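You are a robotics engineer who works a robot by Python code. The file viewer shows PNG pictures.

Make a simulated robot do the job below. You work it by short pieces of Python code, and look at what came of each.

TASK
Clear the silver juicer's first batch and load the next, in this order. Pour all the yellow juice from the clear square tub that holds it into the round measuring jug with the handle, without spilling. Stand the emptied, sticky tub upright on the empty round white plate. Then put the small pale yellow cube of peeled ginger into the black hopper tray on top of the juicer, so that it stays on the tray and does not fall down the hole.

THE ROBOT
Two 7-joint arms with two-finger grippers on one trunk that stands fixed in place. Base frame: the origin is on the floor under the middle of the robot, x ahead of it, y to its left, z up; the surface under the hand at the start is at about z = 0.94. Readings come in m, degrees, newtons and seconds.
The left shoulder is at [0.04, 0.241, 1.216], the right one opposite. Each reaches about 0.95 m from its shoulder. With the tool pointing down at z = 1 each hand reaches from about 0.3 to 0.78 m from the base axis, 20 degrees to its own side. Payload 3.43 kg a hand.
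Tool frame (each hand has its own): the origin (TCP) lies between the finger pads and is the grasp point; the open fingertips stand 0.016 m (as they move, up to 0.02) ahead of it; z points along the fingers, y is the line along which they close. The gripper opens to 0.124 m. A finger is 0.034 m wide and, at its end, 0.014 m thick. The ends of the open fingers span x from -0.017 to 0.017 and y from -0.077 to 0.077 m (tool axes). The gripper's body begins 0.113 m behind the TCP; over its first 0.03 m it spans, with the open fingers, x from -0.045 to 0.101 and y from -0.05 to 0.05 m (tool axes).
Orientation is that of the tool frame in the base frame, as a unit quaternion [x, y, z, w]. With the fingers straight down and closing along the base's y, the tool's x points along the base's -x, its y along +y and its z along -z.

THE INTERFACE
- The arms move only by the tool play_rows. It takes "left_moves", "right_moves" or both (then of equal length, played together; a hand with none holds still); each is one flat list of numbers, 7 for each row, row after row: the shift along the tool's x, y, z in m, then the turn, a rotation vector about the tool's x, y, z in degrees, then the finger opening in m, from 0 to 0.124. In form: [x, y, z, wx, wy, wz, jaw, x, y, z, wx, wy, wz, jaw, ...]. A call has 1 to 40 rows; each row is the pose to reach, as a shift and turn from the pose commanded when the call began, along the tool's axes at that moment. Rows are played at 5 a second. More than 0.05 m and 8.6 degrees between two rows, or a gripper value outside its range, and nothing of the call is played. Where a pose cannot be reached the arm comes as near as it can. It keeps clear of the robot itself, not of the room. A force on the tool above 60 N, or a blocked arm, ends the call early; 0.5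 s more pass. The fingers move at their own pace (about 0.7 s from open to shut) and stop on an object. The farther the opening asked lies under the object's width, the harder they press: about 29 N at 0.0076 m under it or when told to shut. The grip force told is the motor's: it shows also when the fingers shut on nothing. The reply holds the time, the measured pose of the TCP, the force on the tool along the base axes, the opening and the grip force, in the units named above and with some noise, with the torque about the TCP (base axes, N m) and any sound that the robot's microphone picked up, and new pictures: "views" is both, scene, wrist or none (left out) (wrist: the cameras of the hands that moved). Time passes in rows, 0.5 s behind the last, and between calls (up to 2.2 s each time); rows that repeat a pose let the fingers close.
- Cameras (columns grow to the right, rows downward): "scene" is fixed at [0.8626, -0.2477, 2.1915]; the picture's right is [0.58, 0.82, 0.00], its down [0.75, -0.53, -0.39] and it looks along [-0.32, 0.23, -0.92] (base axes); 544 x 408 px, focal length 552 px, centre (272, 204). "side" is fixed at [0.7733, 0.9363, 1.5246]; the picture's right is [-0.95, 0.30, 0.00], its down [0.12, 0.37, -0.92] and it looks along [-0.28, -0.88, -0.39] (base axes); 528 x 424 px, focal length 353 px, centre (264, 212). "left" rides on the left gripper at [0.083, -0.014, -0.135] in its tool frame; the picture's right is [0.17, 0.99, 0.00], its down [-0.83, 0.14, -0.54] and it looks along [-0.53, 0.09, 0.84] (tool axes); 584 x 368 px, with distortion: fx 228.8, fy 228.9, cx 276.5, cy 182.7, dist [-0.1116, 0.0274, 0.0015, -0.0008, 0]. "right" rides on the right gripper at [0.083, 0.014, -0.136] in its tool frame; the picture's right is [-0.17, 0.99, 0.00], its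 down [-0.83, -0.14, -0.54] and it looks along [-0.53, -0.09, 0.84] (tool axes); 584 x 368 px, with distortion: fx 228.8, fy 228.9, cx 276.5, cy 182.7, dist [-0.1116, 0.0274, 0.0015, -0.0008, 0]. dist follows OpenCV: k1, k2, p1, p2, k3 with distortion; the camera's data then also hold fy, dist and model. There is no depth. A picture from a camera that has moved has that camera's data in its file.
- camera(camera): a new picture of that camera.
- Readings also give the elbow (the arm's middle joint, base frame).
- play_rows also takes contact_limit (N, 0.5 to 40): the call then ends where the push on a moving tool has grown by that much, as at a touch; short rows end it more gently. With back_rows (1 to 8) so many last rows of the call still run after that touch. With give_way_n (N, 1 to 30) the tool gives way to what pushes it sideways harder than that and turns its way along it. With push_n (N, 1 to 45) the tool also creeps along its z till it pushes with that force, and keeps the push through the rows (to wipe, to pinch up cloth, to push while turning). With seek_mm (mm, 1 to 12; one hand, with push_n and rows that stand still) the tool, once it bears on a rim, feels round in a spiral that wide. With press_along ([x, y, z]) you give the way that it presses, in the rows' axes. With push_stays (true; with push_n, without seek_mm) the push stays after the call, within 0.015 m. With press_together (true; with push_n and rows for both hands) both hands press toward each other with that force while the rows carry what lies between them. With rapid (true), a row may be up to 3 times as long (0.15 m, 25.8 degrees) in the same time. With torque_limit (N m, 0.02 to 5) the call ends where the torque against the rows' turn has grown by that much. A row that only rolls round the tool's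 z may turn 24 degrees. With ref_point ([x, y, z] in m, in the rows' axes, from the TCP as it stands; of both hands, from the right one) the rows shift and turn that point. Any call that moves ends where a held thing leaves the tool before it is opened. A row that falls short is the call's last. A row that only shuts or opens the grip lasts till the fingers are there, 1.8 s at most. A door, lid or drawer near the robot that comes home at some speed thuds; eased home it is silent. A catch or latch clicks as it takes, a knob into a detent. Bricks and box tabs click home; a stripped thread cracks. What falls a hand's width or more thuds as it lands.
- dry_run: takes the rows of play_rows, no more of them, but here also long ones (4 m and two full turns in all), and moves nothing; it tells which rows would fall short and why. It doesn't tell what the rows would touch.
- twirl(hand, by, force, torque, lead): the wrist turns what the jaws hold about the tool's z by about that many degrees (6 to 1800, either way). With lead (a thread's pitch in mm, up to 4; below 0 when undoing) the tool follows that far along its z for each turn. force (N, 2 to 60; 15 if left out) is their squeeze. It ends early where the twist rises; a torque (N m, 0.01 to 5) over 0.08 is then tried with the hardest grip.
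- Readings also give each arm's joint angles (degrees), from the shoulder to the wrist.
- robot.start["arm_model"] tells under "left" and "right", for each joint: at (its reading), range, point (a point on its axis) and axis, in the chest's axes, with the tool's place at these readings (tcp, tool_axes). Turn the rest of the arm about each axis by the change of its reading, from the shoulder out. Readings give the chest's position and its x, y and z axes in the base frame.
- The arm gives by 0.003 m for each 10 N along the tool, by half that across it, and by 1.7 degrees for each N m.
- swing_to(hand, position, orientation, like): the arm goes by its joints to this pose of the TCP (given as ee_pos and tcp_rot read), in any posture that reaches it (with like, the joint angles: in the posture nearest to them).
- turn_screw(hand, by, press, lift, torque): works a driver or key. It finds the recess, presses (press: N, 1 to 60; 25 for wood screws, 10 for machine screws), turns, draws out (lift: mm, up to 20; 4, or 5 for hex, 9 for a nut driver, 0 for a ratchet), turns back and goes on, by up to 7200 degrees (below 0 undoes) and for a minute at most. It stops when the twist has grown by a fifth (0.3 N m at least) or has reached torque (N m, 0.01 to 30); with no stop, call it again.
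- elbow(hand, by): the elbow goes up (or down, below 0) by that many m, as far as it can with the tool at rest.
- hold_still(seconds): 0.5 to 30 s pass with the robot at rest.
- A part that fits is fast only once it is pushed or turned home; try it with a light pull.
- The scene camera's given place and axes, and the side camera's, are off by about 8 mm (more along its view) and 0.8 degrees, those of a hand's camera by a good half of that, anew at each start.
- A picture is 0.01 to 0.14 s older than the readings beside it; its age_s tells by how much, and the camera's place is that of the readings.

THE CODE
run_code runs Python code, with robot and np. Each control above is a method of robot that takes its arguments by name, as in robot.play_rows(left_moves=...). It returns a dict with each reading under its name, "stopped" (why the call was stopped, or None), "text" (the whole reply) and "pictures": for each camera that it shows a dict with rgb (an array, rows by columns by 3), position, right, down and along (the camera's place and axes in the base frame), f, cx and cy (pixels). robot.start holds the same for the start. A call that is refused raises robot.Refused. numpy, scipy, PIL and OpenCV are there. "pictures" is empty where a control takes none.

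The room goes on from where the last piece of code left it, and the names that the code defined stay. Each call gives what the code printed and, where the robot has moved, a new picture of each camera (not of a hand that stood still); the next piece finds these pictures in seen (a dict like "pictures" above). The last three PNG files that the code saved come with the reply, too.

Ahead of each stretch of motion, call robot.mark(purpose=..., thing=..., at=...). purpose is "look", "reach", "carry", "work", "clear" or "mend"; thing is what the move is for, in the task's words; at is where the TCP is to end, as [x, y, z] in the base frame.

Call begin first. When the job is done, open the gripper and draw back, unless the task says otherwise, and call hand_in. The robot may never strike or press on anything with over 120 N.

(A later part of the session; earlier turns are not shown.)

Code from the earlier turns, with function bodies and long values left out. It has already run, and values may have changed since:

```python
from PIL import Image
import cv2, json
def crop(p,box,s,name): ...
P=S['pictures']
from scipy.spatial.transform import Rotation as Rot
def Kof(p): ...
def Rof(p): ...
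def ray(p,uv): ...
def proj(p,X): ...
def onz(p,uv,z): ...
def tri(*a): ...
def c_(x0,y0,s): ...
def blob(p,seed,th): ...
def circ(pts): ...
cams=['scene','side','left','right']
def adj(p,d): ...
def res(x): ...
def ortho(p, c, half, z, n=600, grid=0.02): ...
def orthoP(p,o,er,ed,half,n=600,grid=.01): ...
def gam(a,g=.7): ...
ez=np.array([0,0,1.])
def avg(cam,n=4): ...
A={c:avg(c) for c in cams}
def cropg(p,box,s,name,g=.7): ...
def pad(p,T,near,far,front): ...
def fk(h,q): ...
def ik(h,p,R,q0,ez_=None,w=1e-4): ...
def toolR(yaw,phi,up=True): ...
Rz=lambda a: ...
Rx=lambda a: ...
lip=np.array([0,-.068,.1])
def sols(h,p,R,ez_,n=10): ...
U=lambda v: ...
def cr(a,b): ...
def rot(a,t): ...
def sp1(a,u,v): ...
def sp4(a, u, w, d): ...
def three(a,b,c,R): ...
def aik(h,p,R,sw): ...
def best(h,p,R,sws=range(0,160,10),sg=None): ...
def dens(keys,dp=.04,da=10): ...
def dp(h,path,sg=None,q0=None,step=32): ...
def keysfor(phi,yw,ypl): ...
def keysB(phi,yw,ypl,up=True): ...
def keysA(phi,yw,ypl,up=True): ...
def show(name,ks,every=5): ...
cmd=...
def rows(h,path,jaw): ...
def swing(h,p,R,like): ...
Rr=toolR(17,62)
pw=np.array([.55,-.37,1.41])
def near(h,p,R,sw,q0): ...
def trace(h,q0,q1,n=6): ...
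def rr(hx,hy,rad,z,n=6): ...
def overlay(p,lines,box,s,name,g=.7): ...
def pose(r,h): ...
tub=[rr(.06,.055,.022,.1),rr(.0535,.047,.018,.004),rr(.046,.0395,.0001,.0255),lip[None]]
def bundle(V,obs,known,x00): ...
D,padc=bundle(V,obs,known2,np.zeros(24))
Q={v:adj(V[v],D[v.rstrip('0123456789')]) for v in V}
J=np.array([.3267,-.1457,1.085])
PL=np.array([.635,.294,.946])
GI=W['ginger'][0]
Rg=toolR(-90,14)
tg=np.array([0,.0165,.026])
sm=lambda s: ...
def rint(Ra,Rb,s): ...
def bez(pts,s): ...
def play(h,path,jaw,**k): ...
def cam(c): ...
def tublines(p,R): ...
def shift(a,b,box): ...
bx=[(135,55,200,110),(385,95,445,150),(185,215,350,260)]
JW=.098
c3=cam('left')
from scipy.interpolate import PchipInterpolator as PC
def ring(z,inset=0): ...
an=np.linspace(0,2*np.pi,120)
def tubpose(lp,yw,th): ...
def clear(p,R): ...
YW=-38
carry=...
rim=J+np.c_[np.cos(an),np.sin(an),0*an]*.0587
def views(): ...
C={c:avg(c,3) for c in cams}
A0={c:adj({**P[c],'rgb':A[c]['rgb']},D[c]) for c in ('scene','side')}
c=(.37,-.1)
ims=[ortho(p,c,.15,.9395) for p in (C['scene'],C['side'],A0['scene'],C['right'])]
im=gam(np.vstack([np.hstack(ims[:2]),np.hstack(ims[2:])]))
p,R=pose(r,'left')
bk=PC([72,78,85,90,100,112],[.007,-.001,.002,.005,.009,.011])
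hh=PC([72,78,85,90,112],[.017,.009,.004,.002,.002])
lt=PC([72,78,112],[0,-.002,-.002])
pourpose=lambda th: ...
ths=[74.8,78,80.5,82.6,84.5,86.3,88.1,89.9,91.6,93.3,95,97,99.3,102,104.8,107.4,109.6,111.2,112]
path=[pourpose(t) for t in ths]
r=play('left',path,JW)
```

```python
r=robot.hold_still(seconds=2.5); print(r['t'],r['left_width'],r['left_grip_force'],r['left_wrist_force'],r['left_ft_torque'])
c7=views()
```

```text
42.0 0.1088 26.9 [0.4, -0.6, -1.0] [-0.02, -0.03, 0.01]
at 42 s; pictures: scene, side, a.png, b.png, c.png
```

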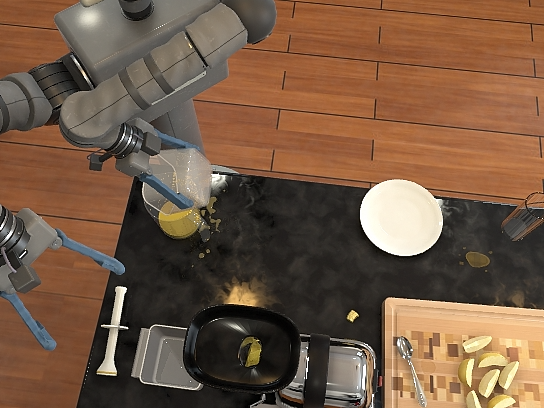

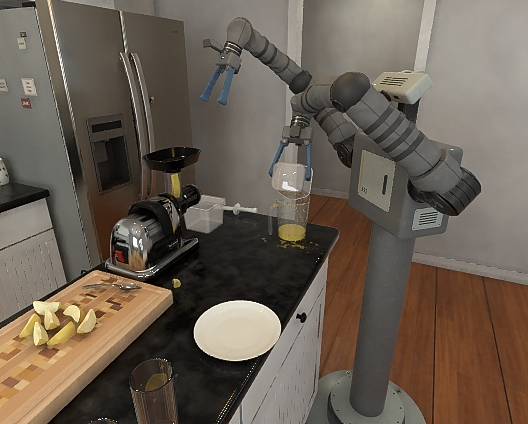

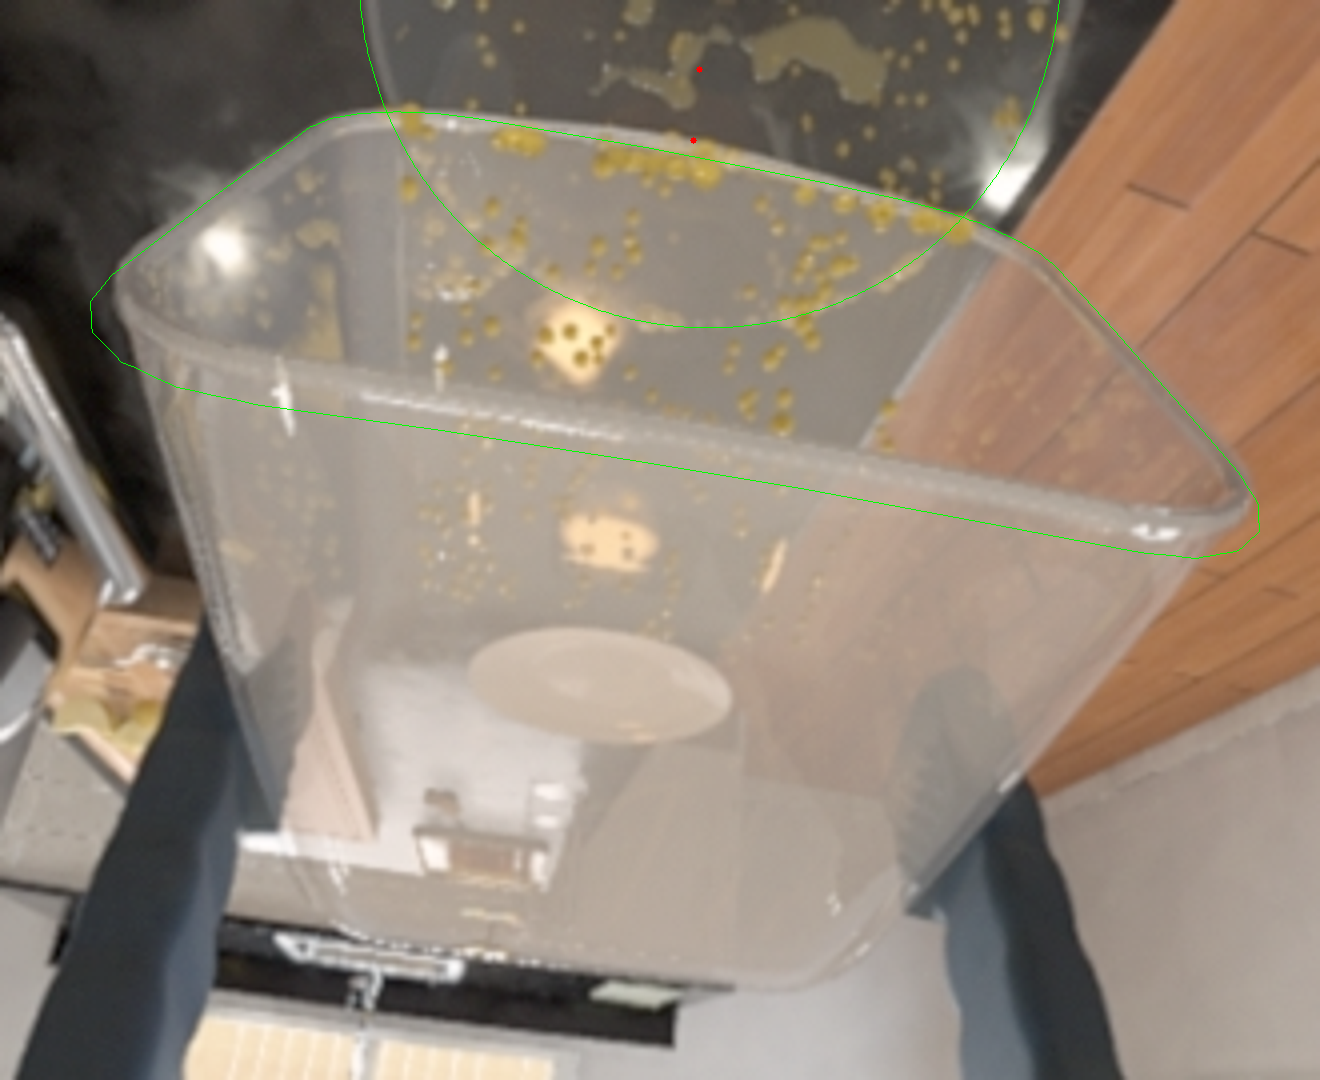

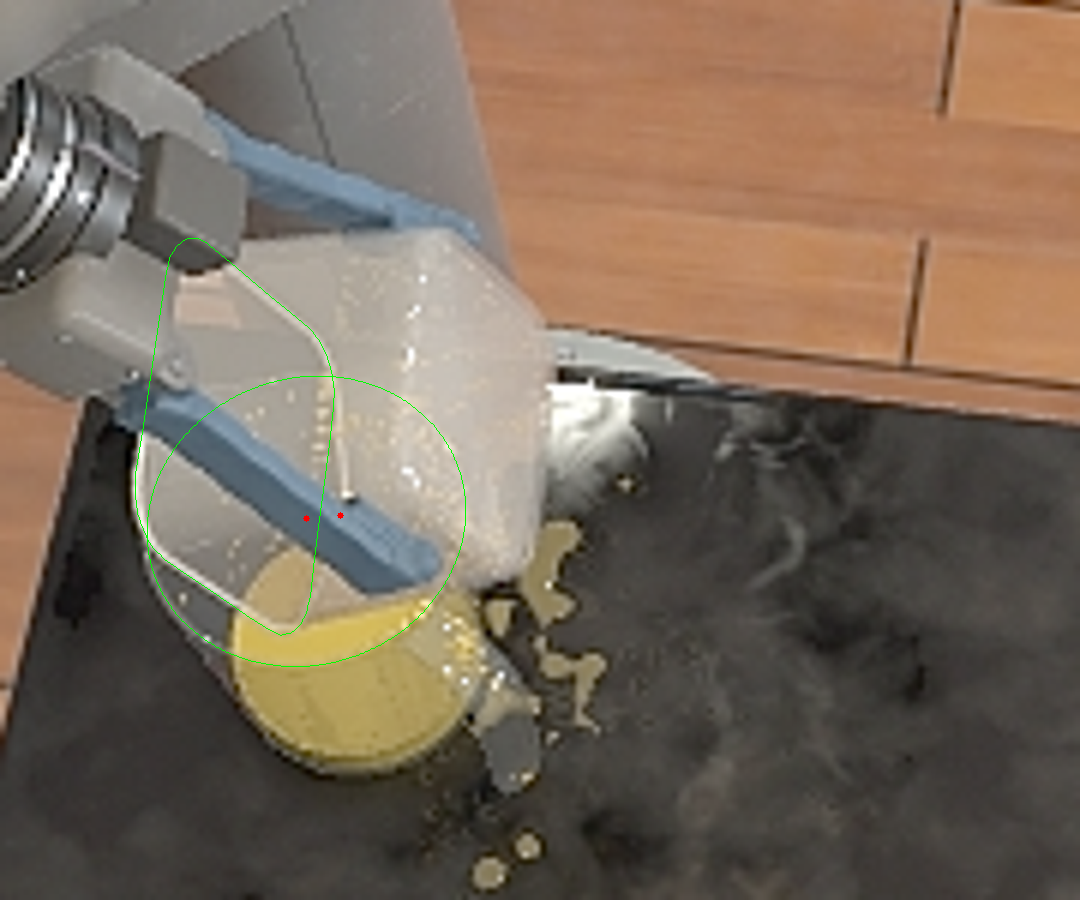

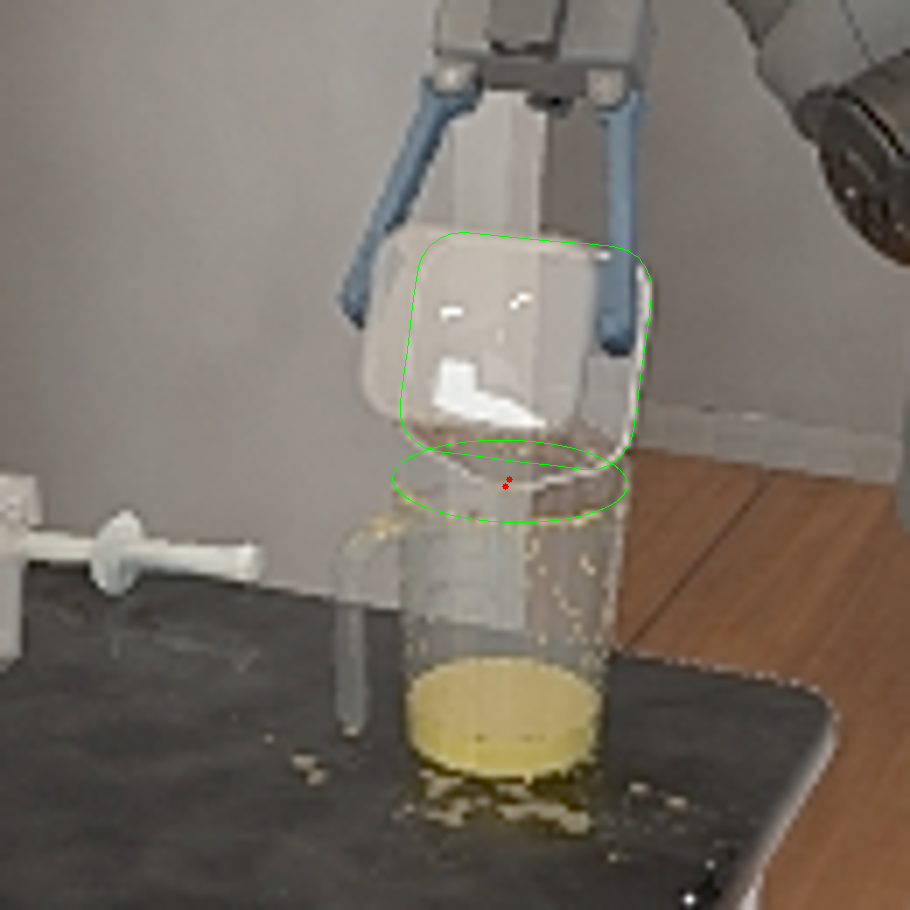

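```python
YP=20
lA=J+Rz(YW)@[-.002,.011,.002]; lE=PL+[0,0,.022]+Rz(YP)@lip
kt=[0,3,9,13,20,26,30]
LP=PC(kt,[lA,lA+[0,0,.008],J+Rz(YW)@[0,.012,.05],J+Rz(YW)@[0,.07,.075],np.array([.55,.09,1.14]),lE+[-.012,-.014,.025],lE])
TH=PC([0,1,3,9,13,20,26,30],[112,110,100,62,38,8,0,0]); YY=PC([0,9,13,20,27,30],[YW,YW,YW+5,-5,YP-1,YP])
path=[tubpose(LP(t),float(YY(t)),float(TH(t))) for t in range(1,31)]
print([round(float(clear(*a)),3) for a in path[:18]])
def steps(h,path):
    f=[cmd[h]]+path; return max(np.linalg.norm(a[0]-b[0]) for a,b in zip(f,f[1:])),max(np.degrees(Rot.from_matrix(a[1].T@b[1]).magnitude()) for a,b in zip(f,f[1:]))
print(steps('left',path)); print(np.array([a[0] for a in path]))
dr=robot.dry_run(left_moves=rows('left',path,JW))['text']; print(dr)
if 'every row' in dr and min(clear(*a) for a in path)>.012:
    robot.mark(purpose='carry',thing='emptied tub to the white plate',at=(PL+Rz(YP)@tg).tolist())
    r=play('left',path,JW)
```

```text
[0.021, 0.024, 0.027, 0.031, 0.034, 0.036, 0.039, 0.04, 0.04, 0.039, 0.043, 0.051, 0.06, 0.072, 0.093, 0.117, 0.143, 0.175]
(np.float64(0.03786689723559713), np.float64(6.619152114206069))
[[ 0.3569 -0.1038  1.1936]
 [ 0.3617 -0.0977  1.193 ]
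 [ 0.3677 -0.0899  1.1911]
 [ 0.3735 -0.0826  1.1893]
 [ 0.3795 -0.0753  1.1876]
 [ 0.3852 -0.0685  1.1855]
 [ 0.3904 -0.0625  1.1828]
 [ 0.395  -0.0574  1.1793]
 [ 0.3987 -0.0535  1.1749]
 [ 0.404  -0.0458  1.1707]
 [ 0.4119 -0.0316  1.1668]
 [ 0.4213 -0.0141  1.1617]
 [ 0.4309  0.0035  1.1537]
 [ 0.4432  0.0236  1.1431]
 [ 0.4602  0.0487  1.1315]
 [ 0.4802  0.0766  1.1196]
 [ 0.5016  0.1056  1.1078]
 [ 0.5228  0.1339  1.0968]
 [ 0.5423  0.1603  1.0869]
 [ 0.5582  0.1836  1.0785]
 [ 0.5717  0.2064  1.0698]
 [ 0.5851  0.2302  1.0594]
 [ 0.5976  0.2529  1.0482]
 [ 0.6083  0.2728  1.0372]
 [ 0.6163  0.2879  1.0271]
 [ 0.6205  0.2966  1.019 ]
 [ 0.6233  0.3014  1.0123]
 [ 0.6265  0.3056  1.0059]
 [ 0.6286  0.3085  0.9998]
 [ 0.6294  0.3095  0.994 ]]
every row is in reach
stopped None t 48.4 pos [0.6299 0.3096 0.9943] err [0.0005 0.0001 0.0003] [-0.03  0.1  -0.04] F [0.4, -0.4, -1.2] T [0.0, -0.02, 0.0] w 0.1088 26.5 q [43.1, 54.4, -38.7, 70.3, -64.9, 79.1, -105.7] el [0.2137, 0.5259, 1.0628] ["left joints allow a turn about the tool's z of: [70.0, -290.0]"]
at 49 s; pictures: scene, left, side
```

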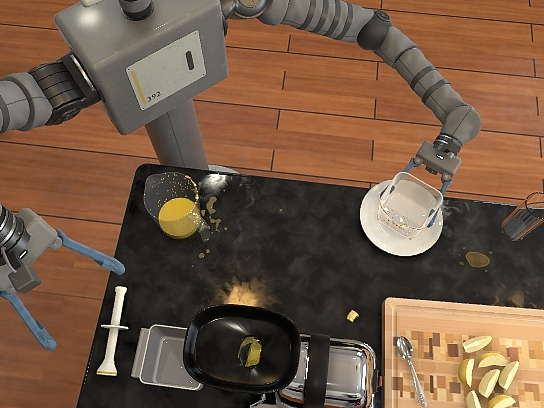

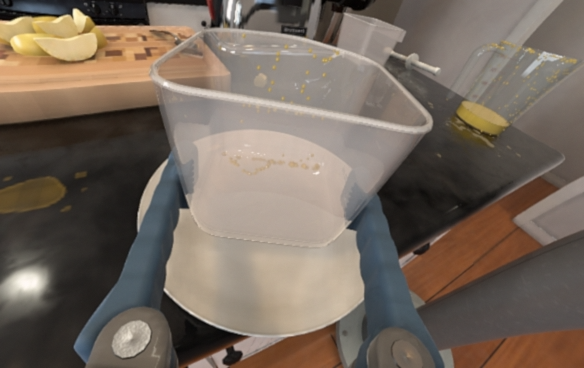

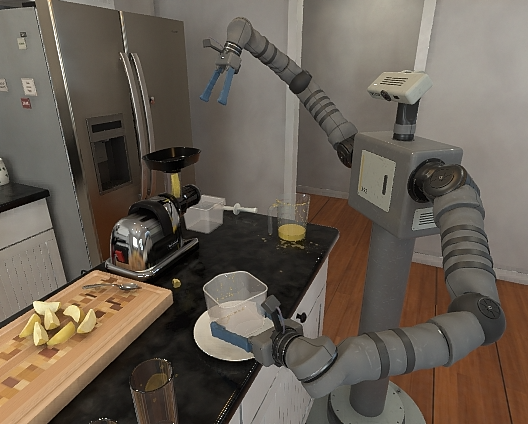

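```python
E={c:adj(seen[c],D[c]) for c in seen}
prim=np.array([.635,.294,.96])+np.c_[np.cos(an),np.sin(an),0*an]*.1
ls=tublines(*pose(r,'left')); ls=[ls[0],ls[1],ls[3],prim,PL+tub[1]@Rz(YP).T]
overlay(E['left'],ls,(120,10,450,350),3,'a.png'); overlay(E['scene'],ls,(345,135,475,270),7,'b.png',1.)
cropg(E['left'],(430,30,584,160),8,'c.png')
print([shift(c3,E['left'],b) for b in bx])
```

```text
Traceback (most recent call last):
  File "code32", line 7, in <module>
    print([shift(c3,E['left'],b) for b in bx])
           ~~~~~^^^^^^^^^^^^^^^^
  File "code23", line 13, in shift
    return cv2.findTransformECC(g(a),g(b),np.eye(2,3,dtype=np.float32),cv2.MOTION_TRANSLATION,(3,200,1e-7),None,5)[1][:,2]
           ~~~~~~~~~~~~~~~~~~~~^^^^^^^^^^^^^^^^^^^^^^^^^^^^^^^^^^^^^^^^^^^^^^^^^^^^^^^^^^^^^^^^^^^^^^^^^^^^^^^^^^^
cv2.error: OpenCV(4.12.0) /io/opencv/modules/video/src/ecc.cpp:589: error: (-7:Iterations do not converge) The algorithm stopped before its convergence. The correlation is going to be minimized. Images may be uncorrelated or non-overlapped in function 'findTransformECC'
at 49 s; pictures: a.png, b.png, c.png
```

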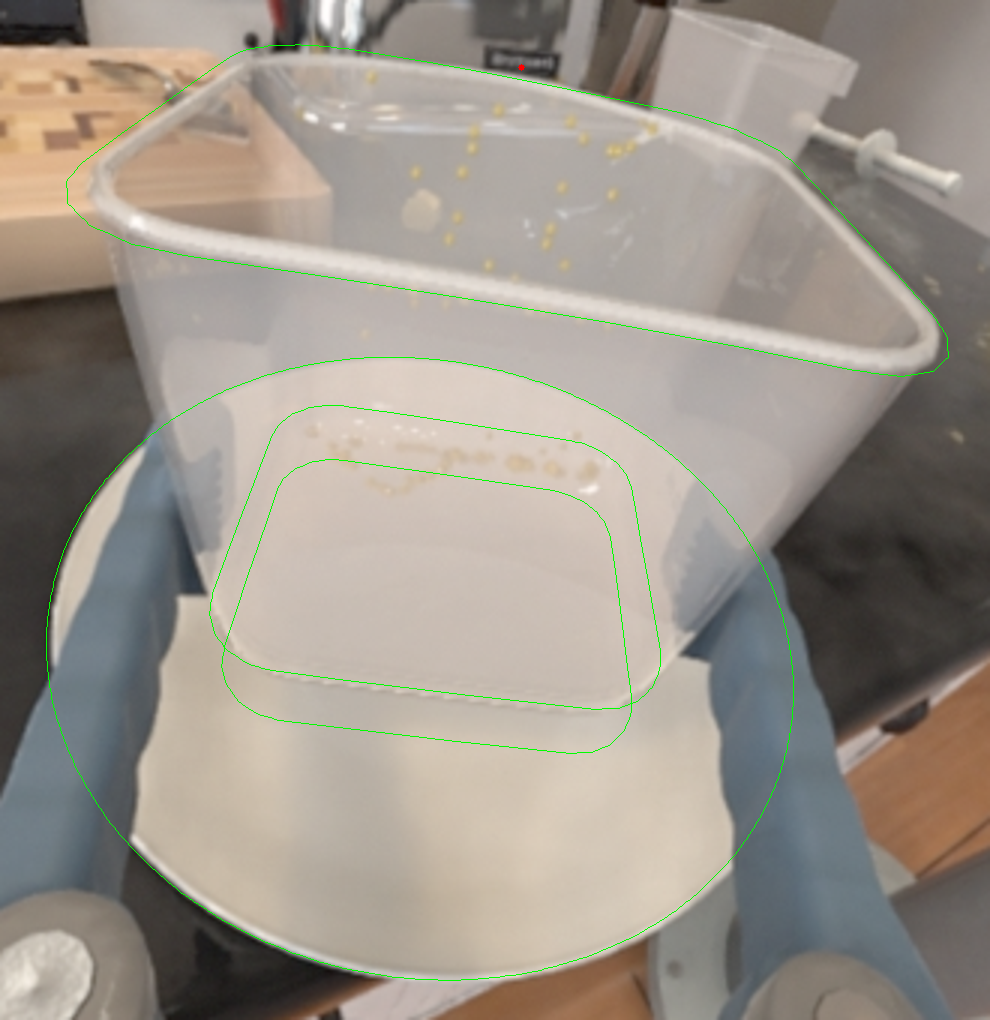

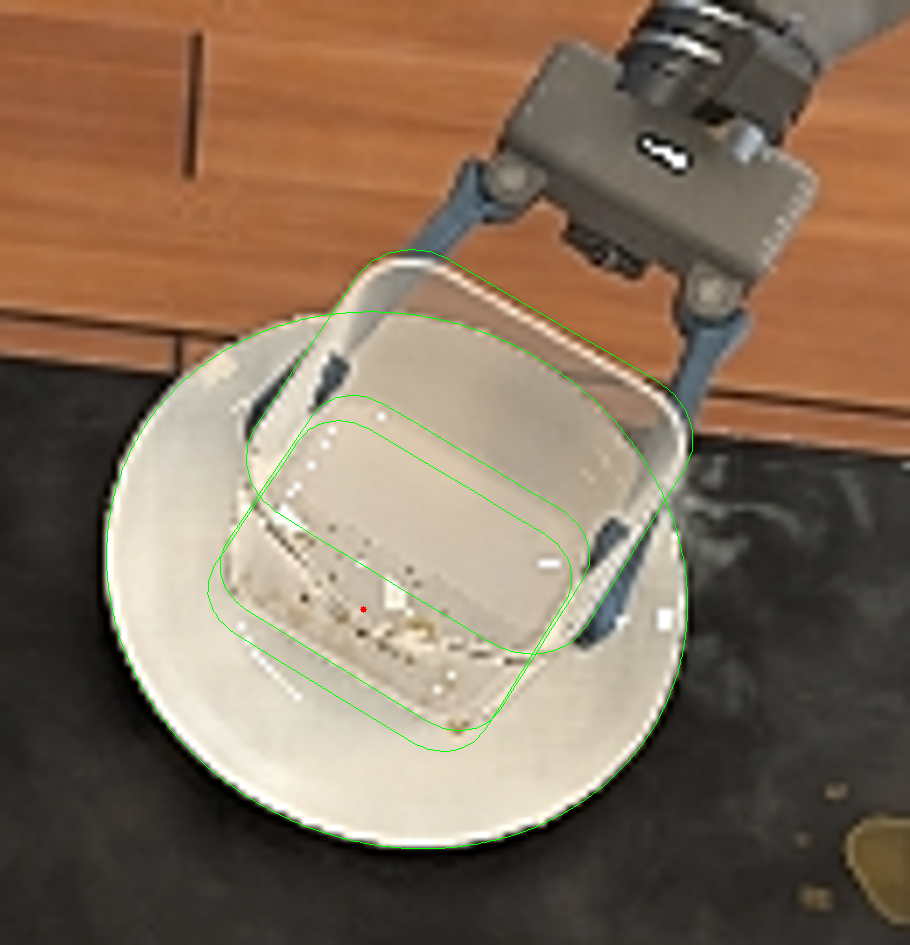

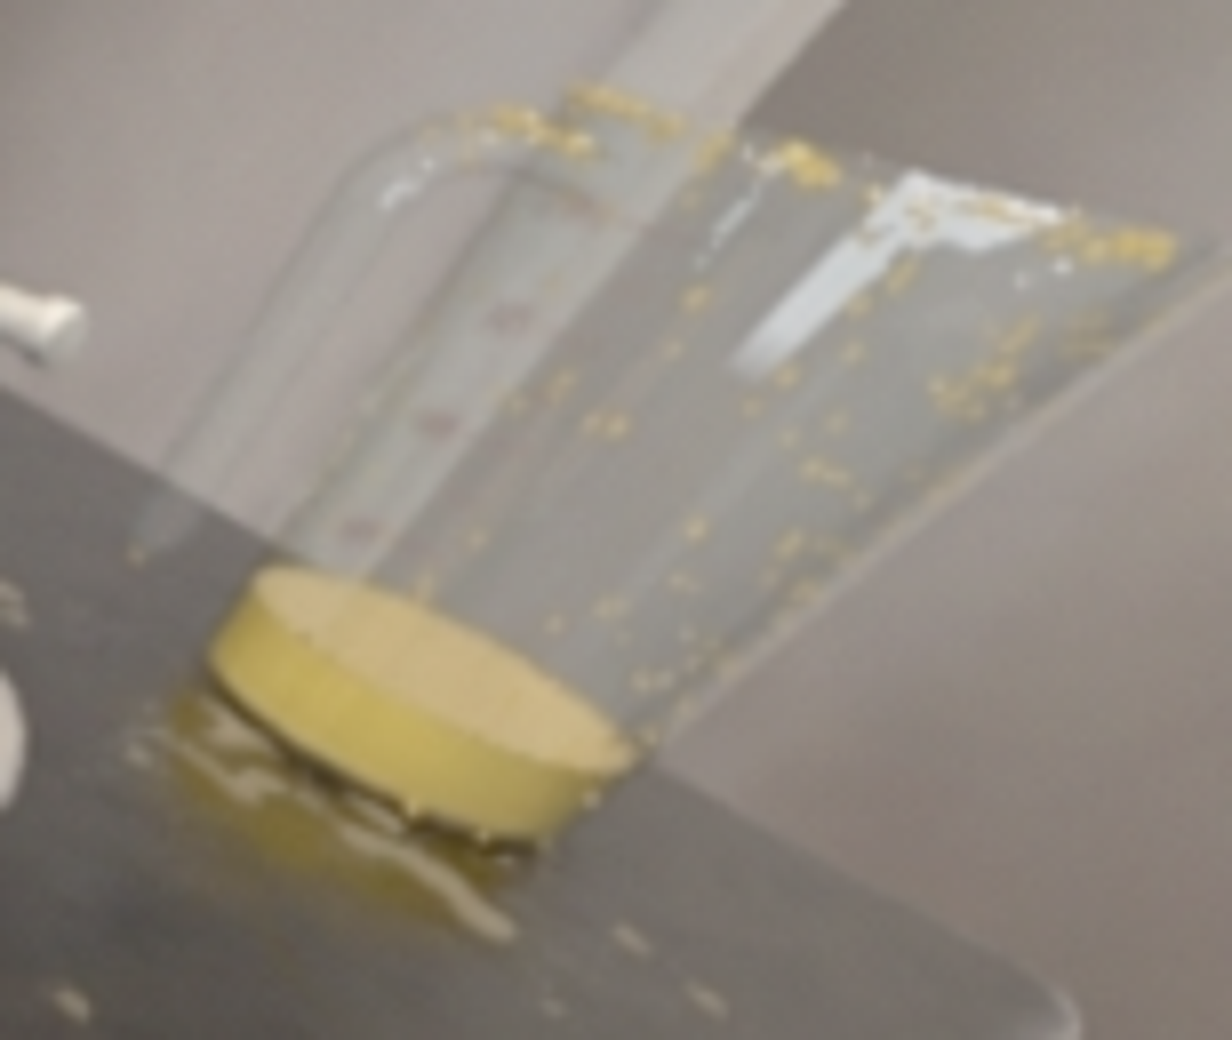

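```python
p0,Ra=cmd['left']; Rb=Rz(YP)@Rx(-.8)@Rg; pe=p0+[0,0,-.028]
path=[(p0+[0,0,-d],rint(Ra,Rb,min(1,d/.012))) for d in (.004,.009,.013,.016,.018,.02,.0215,.023,.0245,.026,.027,.028)]
robot.mark(purpose='carry',thing='emptied tub onto the white plate',at=(p0+[0,0,-.023]).tolist())
r=play('left',path,JW,contact_limit=3.0)
```

```text
stopped stopped in row 10 (left hand): the force on the tool changed by as much as was asked; the commanded pose now lies on the row's line, as far along as the tool got t 51.9 pos [0.6284 0.3095 0.9708] err [-0.001  -0.      0.0048] [-0.06  0.22  0.09] F [-0.5, -0.3, -0.1] T [-0.04, 0.02, 0.03] w 0.1088 26.6 q [41.4, 53.1, -38.6, 68.0, -64.2, 79.5, -109.1] el [0.2148, 0.5216, 1.0531] ["left joints allow a turn about the tool's z of: [60.0, -300.0]", "stopped in row 10 (left hand): the force on the tool changed by as much as was asked; the commanded pose now lies on the row's line, as far along as the tool got"]
at 52 s; pictures: scene, left, side
```

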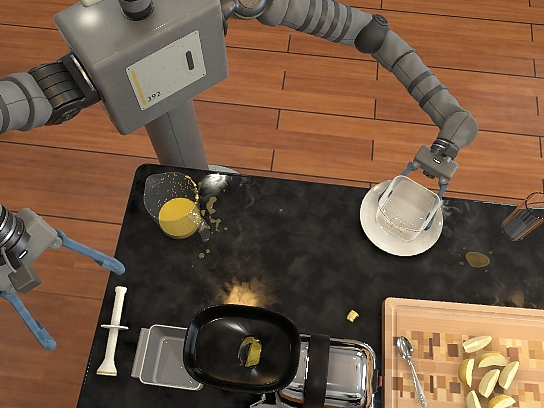

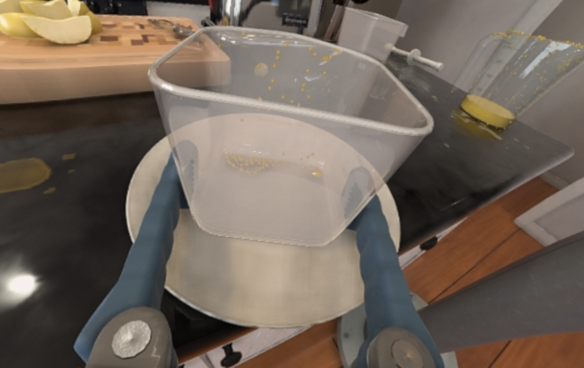

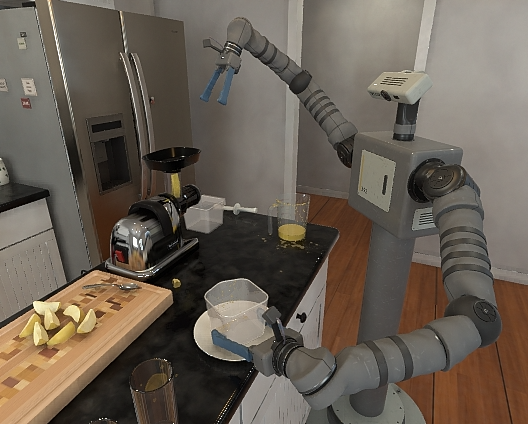

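```python
p0=np.array([.6294,.3095,.9708]); cmd['left']=(p0,Rb)
Y=Rz(YP); pe=p0+Y@[-.01,.125,.075]
path=[(p0,Rb)]*2+[(p0+[0,0,.0005],Rb)]+[(bez([p0+[0,0,.0005],p0+Y@[0,.04,.02],p0+Y@[0,.09,.045],pe],sm(s)),Rb) for s in np.linspace(0,1,10)[1:]]
dr=robot.dry_run(left_moves=rows('left',path,.124))['text']; print(dr)
if 'every row' in dr:
    robot.mark(purpose='clear',thing='emptied tub on the plate',at=pe.tolist())
    r=play('left',path,.124)
```

```text
every row is in reach
stopped None t 55.2 pos [0.577  0.4244 1.0473] err [-0.0003  0.0009  0.0015] [-0.06  0.22  0.09] F [-0.2, -0.2, -0.4] T [0.01, -0.01, -0.02] w 0.1238 0.1 q [42.2, 65.8, -35.7, 66.1, -62.0, 94.7, -114.8] el [0.1703, 0.5688, 1.1093] ["left joints allow a turn about the tool's z of: [60.0, -290.0]"]
at 55 s; pictures: scene, left, side
```

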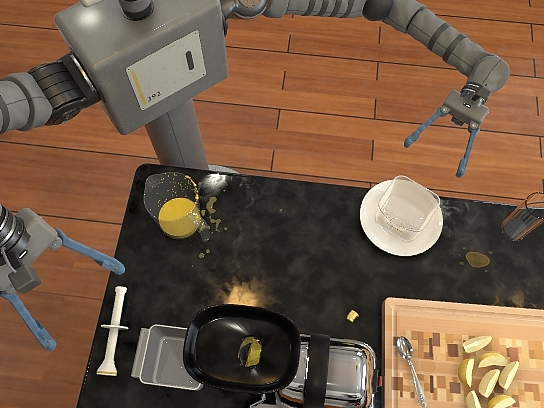

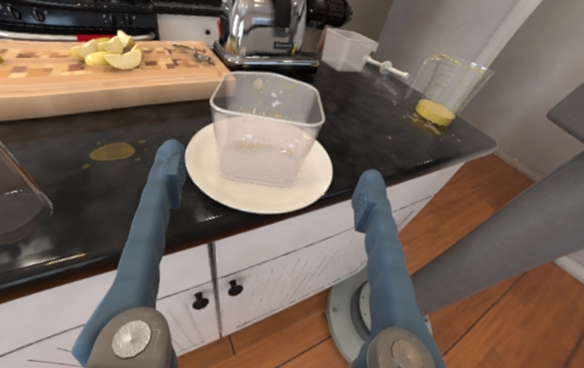

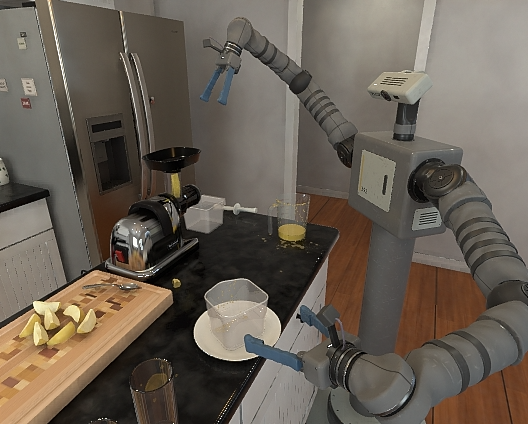

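```python
F={c:avg(c,3) for c in cams}
c=(.72,-.205)
ims=[ortho(F[k],c,.12,z) for z in (1.225,1.255) for k in ('scene','right')]
Image.fromarray(gam(np.vstack([np.hstack(ims[:2]),np.hstack(ims[2:])]),.5)).save('a.png')
ims=[ortho(F['scene'],(.37,-.1),.15,.94),ortho(F['scene'],GI[:2],.04,.95,grid=.01)]
gy=Rz(17)
ims+=[orthoP(Q['left2'],GI+gy@[0,.011,0],-gy[:,0],-ez,.04),orthoP(F['side'],GI+gy@[0,.011,0],-gy[:,0],-ez,.04)]
Image.fromarray(gam(np.vstack([np.hstack(ims[:2]),np.hstack(ims[2:])]))).save('b.png'); print(GI)
def follow(h,q,path):
    q=np.array(q,float); out=[]
    for p,R in path:
        for _ in range(3):
            a,b,_p=fk(h,q); Jm=np.zeros((6,7))
            for i in range(7):
                d=q.copy(); d[i]+=.01; a2,b2,_p=fk(h,d); Jm[:,i]=np.r_[a2-a,Rot.from_matrix(b2@b.T).as_rotvec()]/.01
            q=q+np.linalg.pinv(Jm)@np.r_[p-a,Rot.from_matrix(R@b.T).as_rotvec()]
        out.append((q.copy(),fk(h,q)[2][3]))
    return out
print(follow('left',[53.8,48.1,-63.5,95.4,-59.7,72.9,-102.1],carry)[-1],'seen 95.3 25.6 -78.1; 1.254')
pg=GI+[-.003,0,.011]; pa=pg-.09*Rr[:,2]
path=[(bez([pw,[.56,-.15,1.36],pa-.15*Rr[:,2],pa],sm(s)),Rr) for s in np.linspace(0,1,21)[1:]]
for q,e in follow('right',r['right_joint angles'],path+dens([path[-1],(pg,Rr)])[1:])[::2]: print(q.round(),e.round(3))
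```

```text
[0.7555 0.0505 0.9466]
(array([ 95.7698,  25.6952, -78.566 ,  99.9246, -85.4639,  97.6869,
       -81.1707]), array([0.3821, 0.3722, 1.2561])) seen 95.3 25.6 -78.1; 1.254
[ 155.   47. -124.   75.  -93.  110.  -29.] [ 0.169 -0.491  1.453]
[ 154.   46. -122.   79.  -92.  107.  -23.] [ 0.176 -0.486  1.455]
[ 151.   43. -119.   84.  -91.  101.  -12.] [ 0.194 -0.472  1.458]
[ 145.   38. -115.   89.  -90.   94.    1.] [ 0.225 -0.446  1.459]
[ 139.   31. -113.   91.  -91.   86.   13.] [ 0.267 -0.407  1.454]
[ 131.   23. -113.   89.  -94.   78.   22.] [ 0.311 -0.36   1.435]
[ 124.   16. -114.   84.  -97.   73.   28.] [ 0.348 -0.315  1.404]
[ 117.   10. -115.   78.  -99.   69.   30.] [ 0.372 -0.28   1.37 ]
[ 112.    7. -116.   72. -100.   66.   30.] [ 0.386 -0.258  1.341]
[ 109.    5. -116.   69. -101.   64.   30.] [ 0.392 -0.248  1.324]
[ 106.    3. -117.   64. -101.   63.   28.] [ 0.399 -0.235  1.3  ]
[  98.   -1. -117.   52. -100.   60.   24.] [ 0.405 -0.205  1.253]
at 55 s; pictures: a.png, b.png
```

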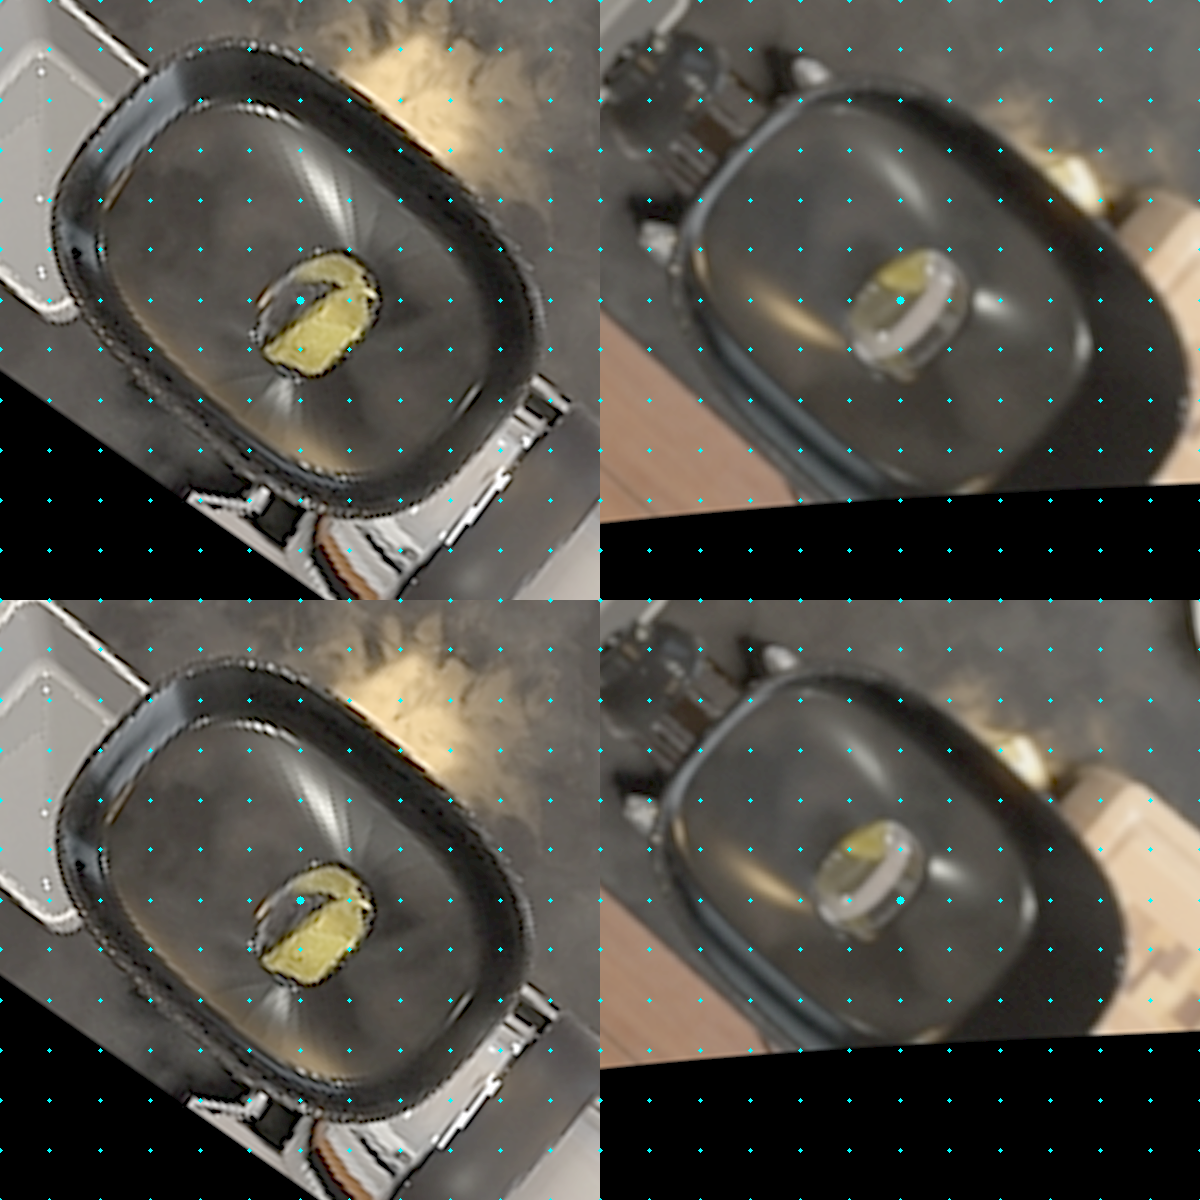

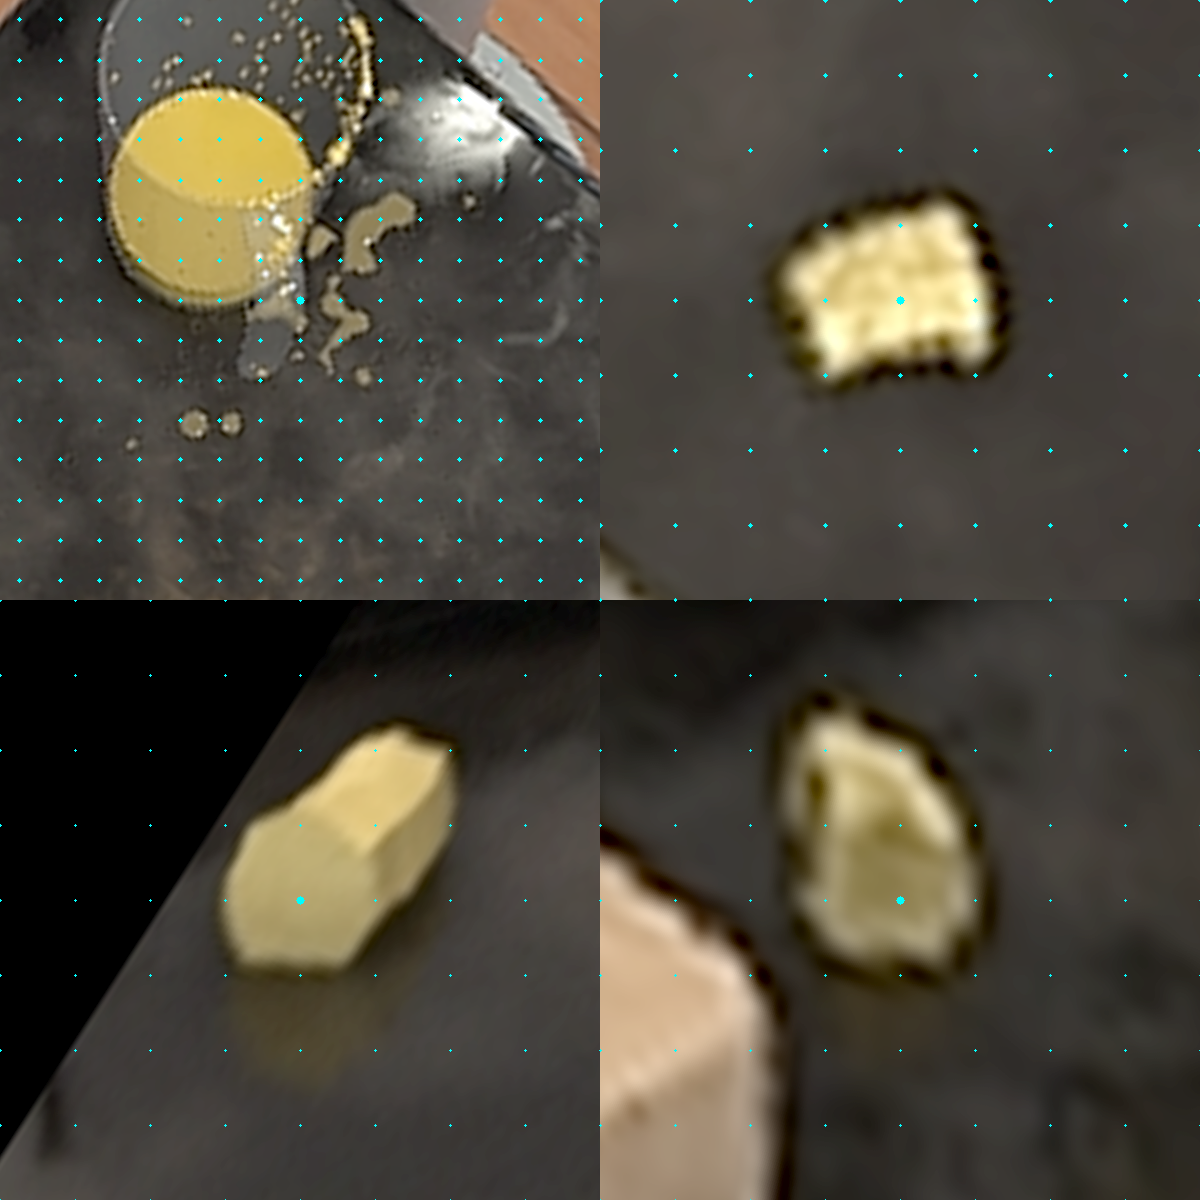

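```python
Rq=toolR(18,70); gy=Rz(18)
pg=np.array([.7543,.0492,.964])-.0015*gy[:,0]; pa=pg-.065*Rq[:,2]
ss=np.linspace(0,1,23)[1:]
path=[(bez([pw,[.56,-.15,1.37],pa-.17*Rq[:,2],pa],sm(s)),rint(Rr,Rq,sm(s))) for s in ss]
jaw=[.124+(.044-.124)*sm(min(1,s*1.6)) for s in ss]
print(steps('right',path)); print([round(float((a[0][:2]-[.726,-.1985])@[-.74,.67]),2) for a in path],[round(float(a[0][2]),2) for a in path])
print(follow('right',r['right_joint angles'],path+dens([path[-1],(pg,Rq)])[1:])[-1])
dr=robot.dry_run(right_moves=rows('right',path+[(pg,Rq)],.044))['text']; print(dr)
if 'every row' in dr:
    robot.mark(purpose='reach',thing='cube of peeled ginger',at=pg.tolist())
    r=play('right',path,jaw)
```

```text
(np.float64(0.044615558544456514), np.float64(0.5481782154938284))
[0.02, 0.02, 0.04, 0.05, 0.06, 0.08, 0.1, 0.11, 0.13, 0.14, 0.15, 0.16, 0.16, 0.17, 0.17, 0.17, 0.17, 0.16, 0.16, 0.16, 0.16, 0.16] [1.41, 1.41, 1.4, 1.4, 1.39, 1.37, 1.36, 1.34, 1.32, 1.29, 1.26, 1.23, 1.2, 1.17, 1.14, 1.11, 1.09, 1.07, 1.05, 1.04, 1.03, 1.03]
(array([  96.1523,   -7.9274, -116.8694,   35.0138,  -91.4965,   72.0131,
          3.8241]), array([ 0.3994, -0.1633,  1.2399]))
every row is in reach
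stopped None t 60.0 pos [0.7326 0.0421 1.0274] err [0.0009 0.0002 0.0023] [ 0.21 -0.02  0.02] F [-0.2, 0.3, -0.5] T [-0.02, 0.01, 0.0] w 0.0442 0.0 q [102.9, -2.0, -112.2, 47.3, -96.4, 76.7, 8.5] el [0.3965, -0.1981, 1.2827] ["right joints allow a turn about the tool's z of: [160.0, -180.0]"]
at 60 s; pictures: scene, right, side
```

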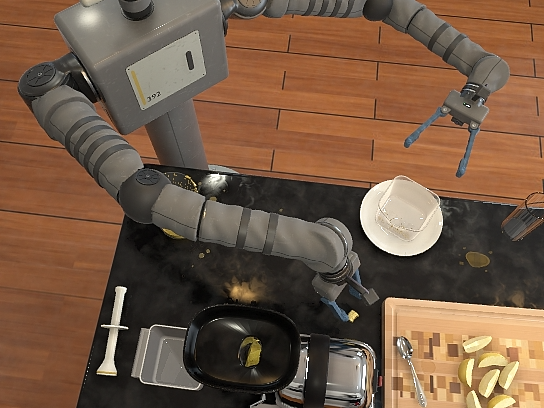

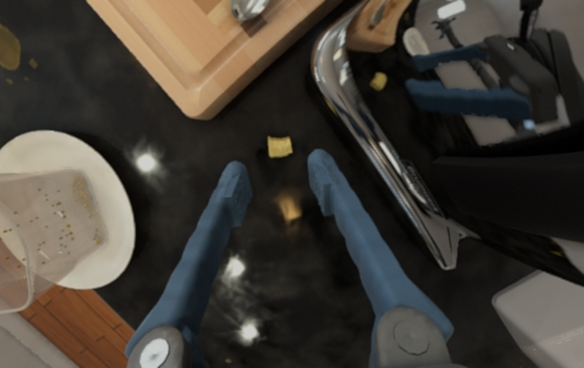

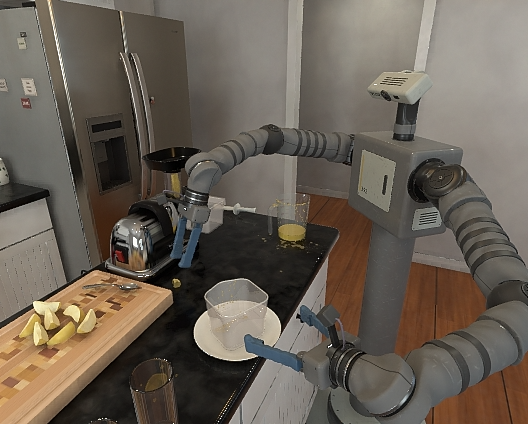

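```python
G=avg('right',3); p,R=pose(r,'right')
tips=lambda p,R,w:[p+np.array([[-.017,s*w/2,.013],[.017,s*w/2,.013],[.017,s*(w/2+.014),.013],[-.017,s*(w/2+.014),.013],[-.017,s*w/2,.013]])@R.T for s in (1,-1)]
overlay(G,tips(p,R,.044)+tips(pg,Rq,.044)+[np.array([.7543,.0492,.95])],(200,80,400,240),6,'a.png')
Image.fromarray(gam(np.hstack([orthoP(G,[.7543,.0492,.953],-gy[:,1],-gy[:,0],.04),orthoP(F['scene'],[.7543,.0492,.953],-gy[:,1],-gy[:,0],.04)]))).save('b.png')
overlay(avg('side',2),tips(p,R,.044)+[np.array([.7543,.0492,.95])],(140,220,220,300),12,'c.png')
```

```text
at 60 s; pictures: a.png, b.png, c.png
```

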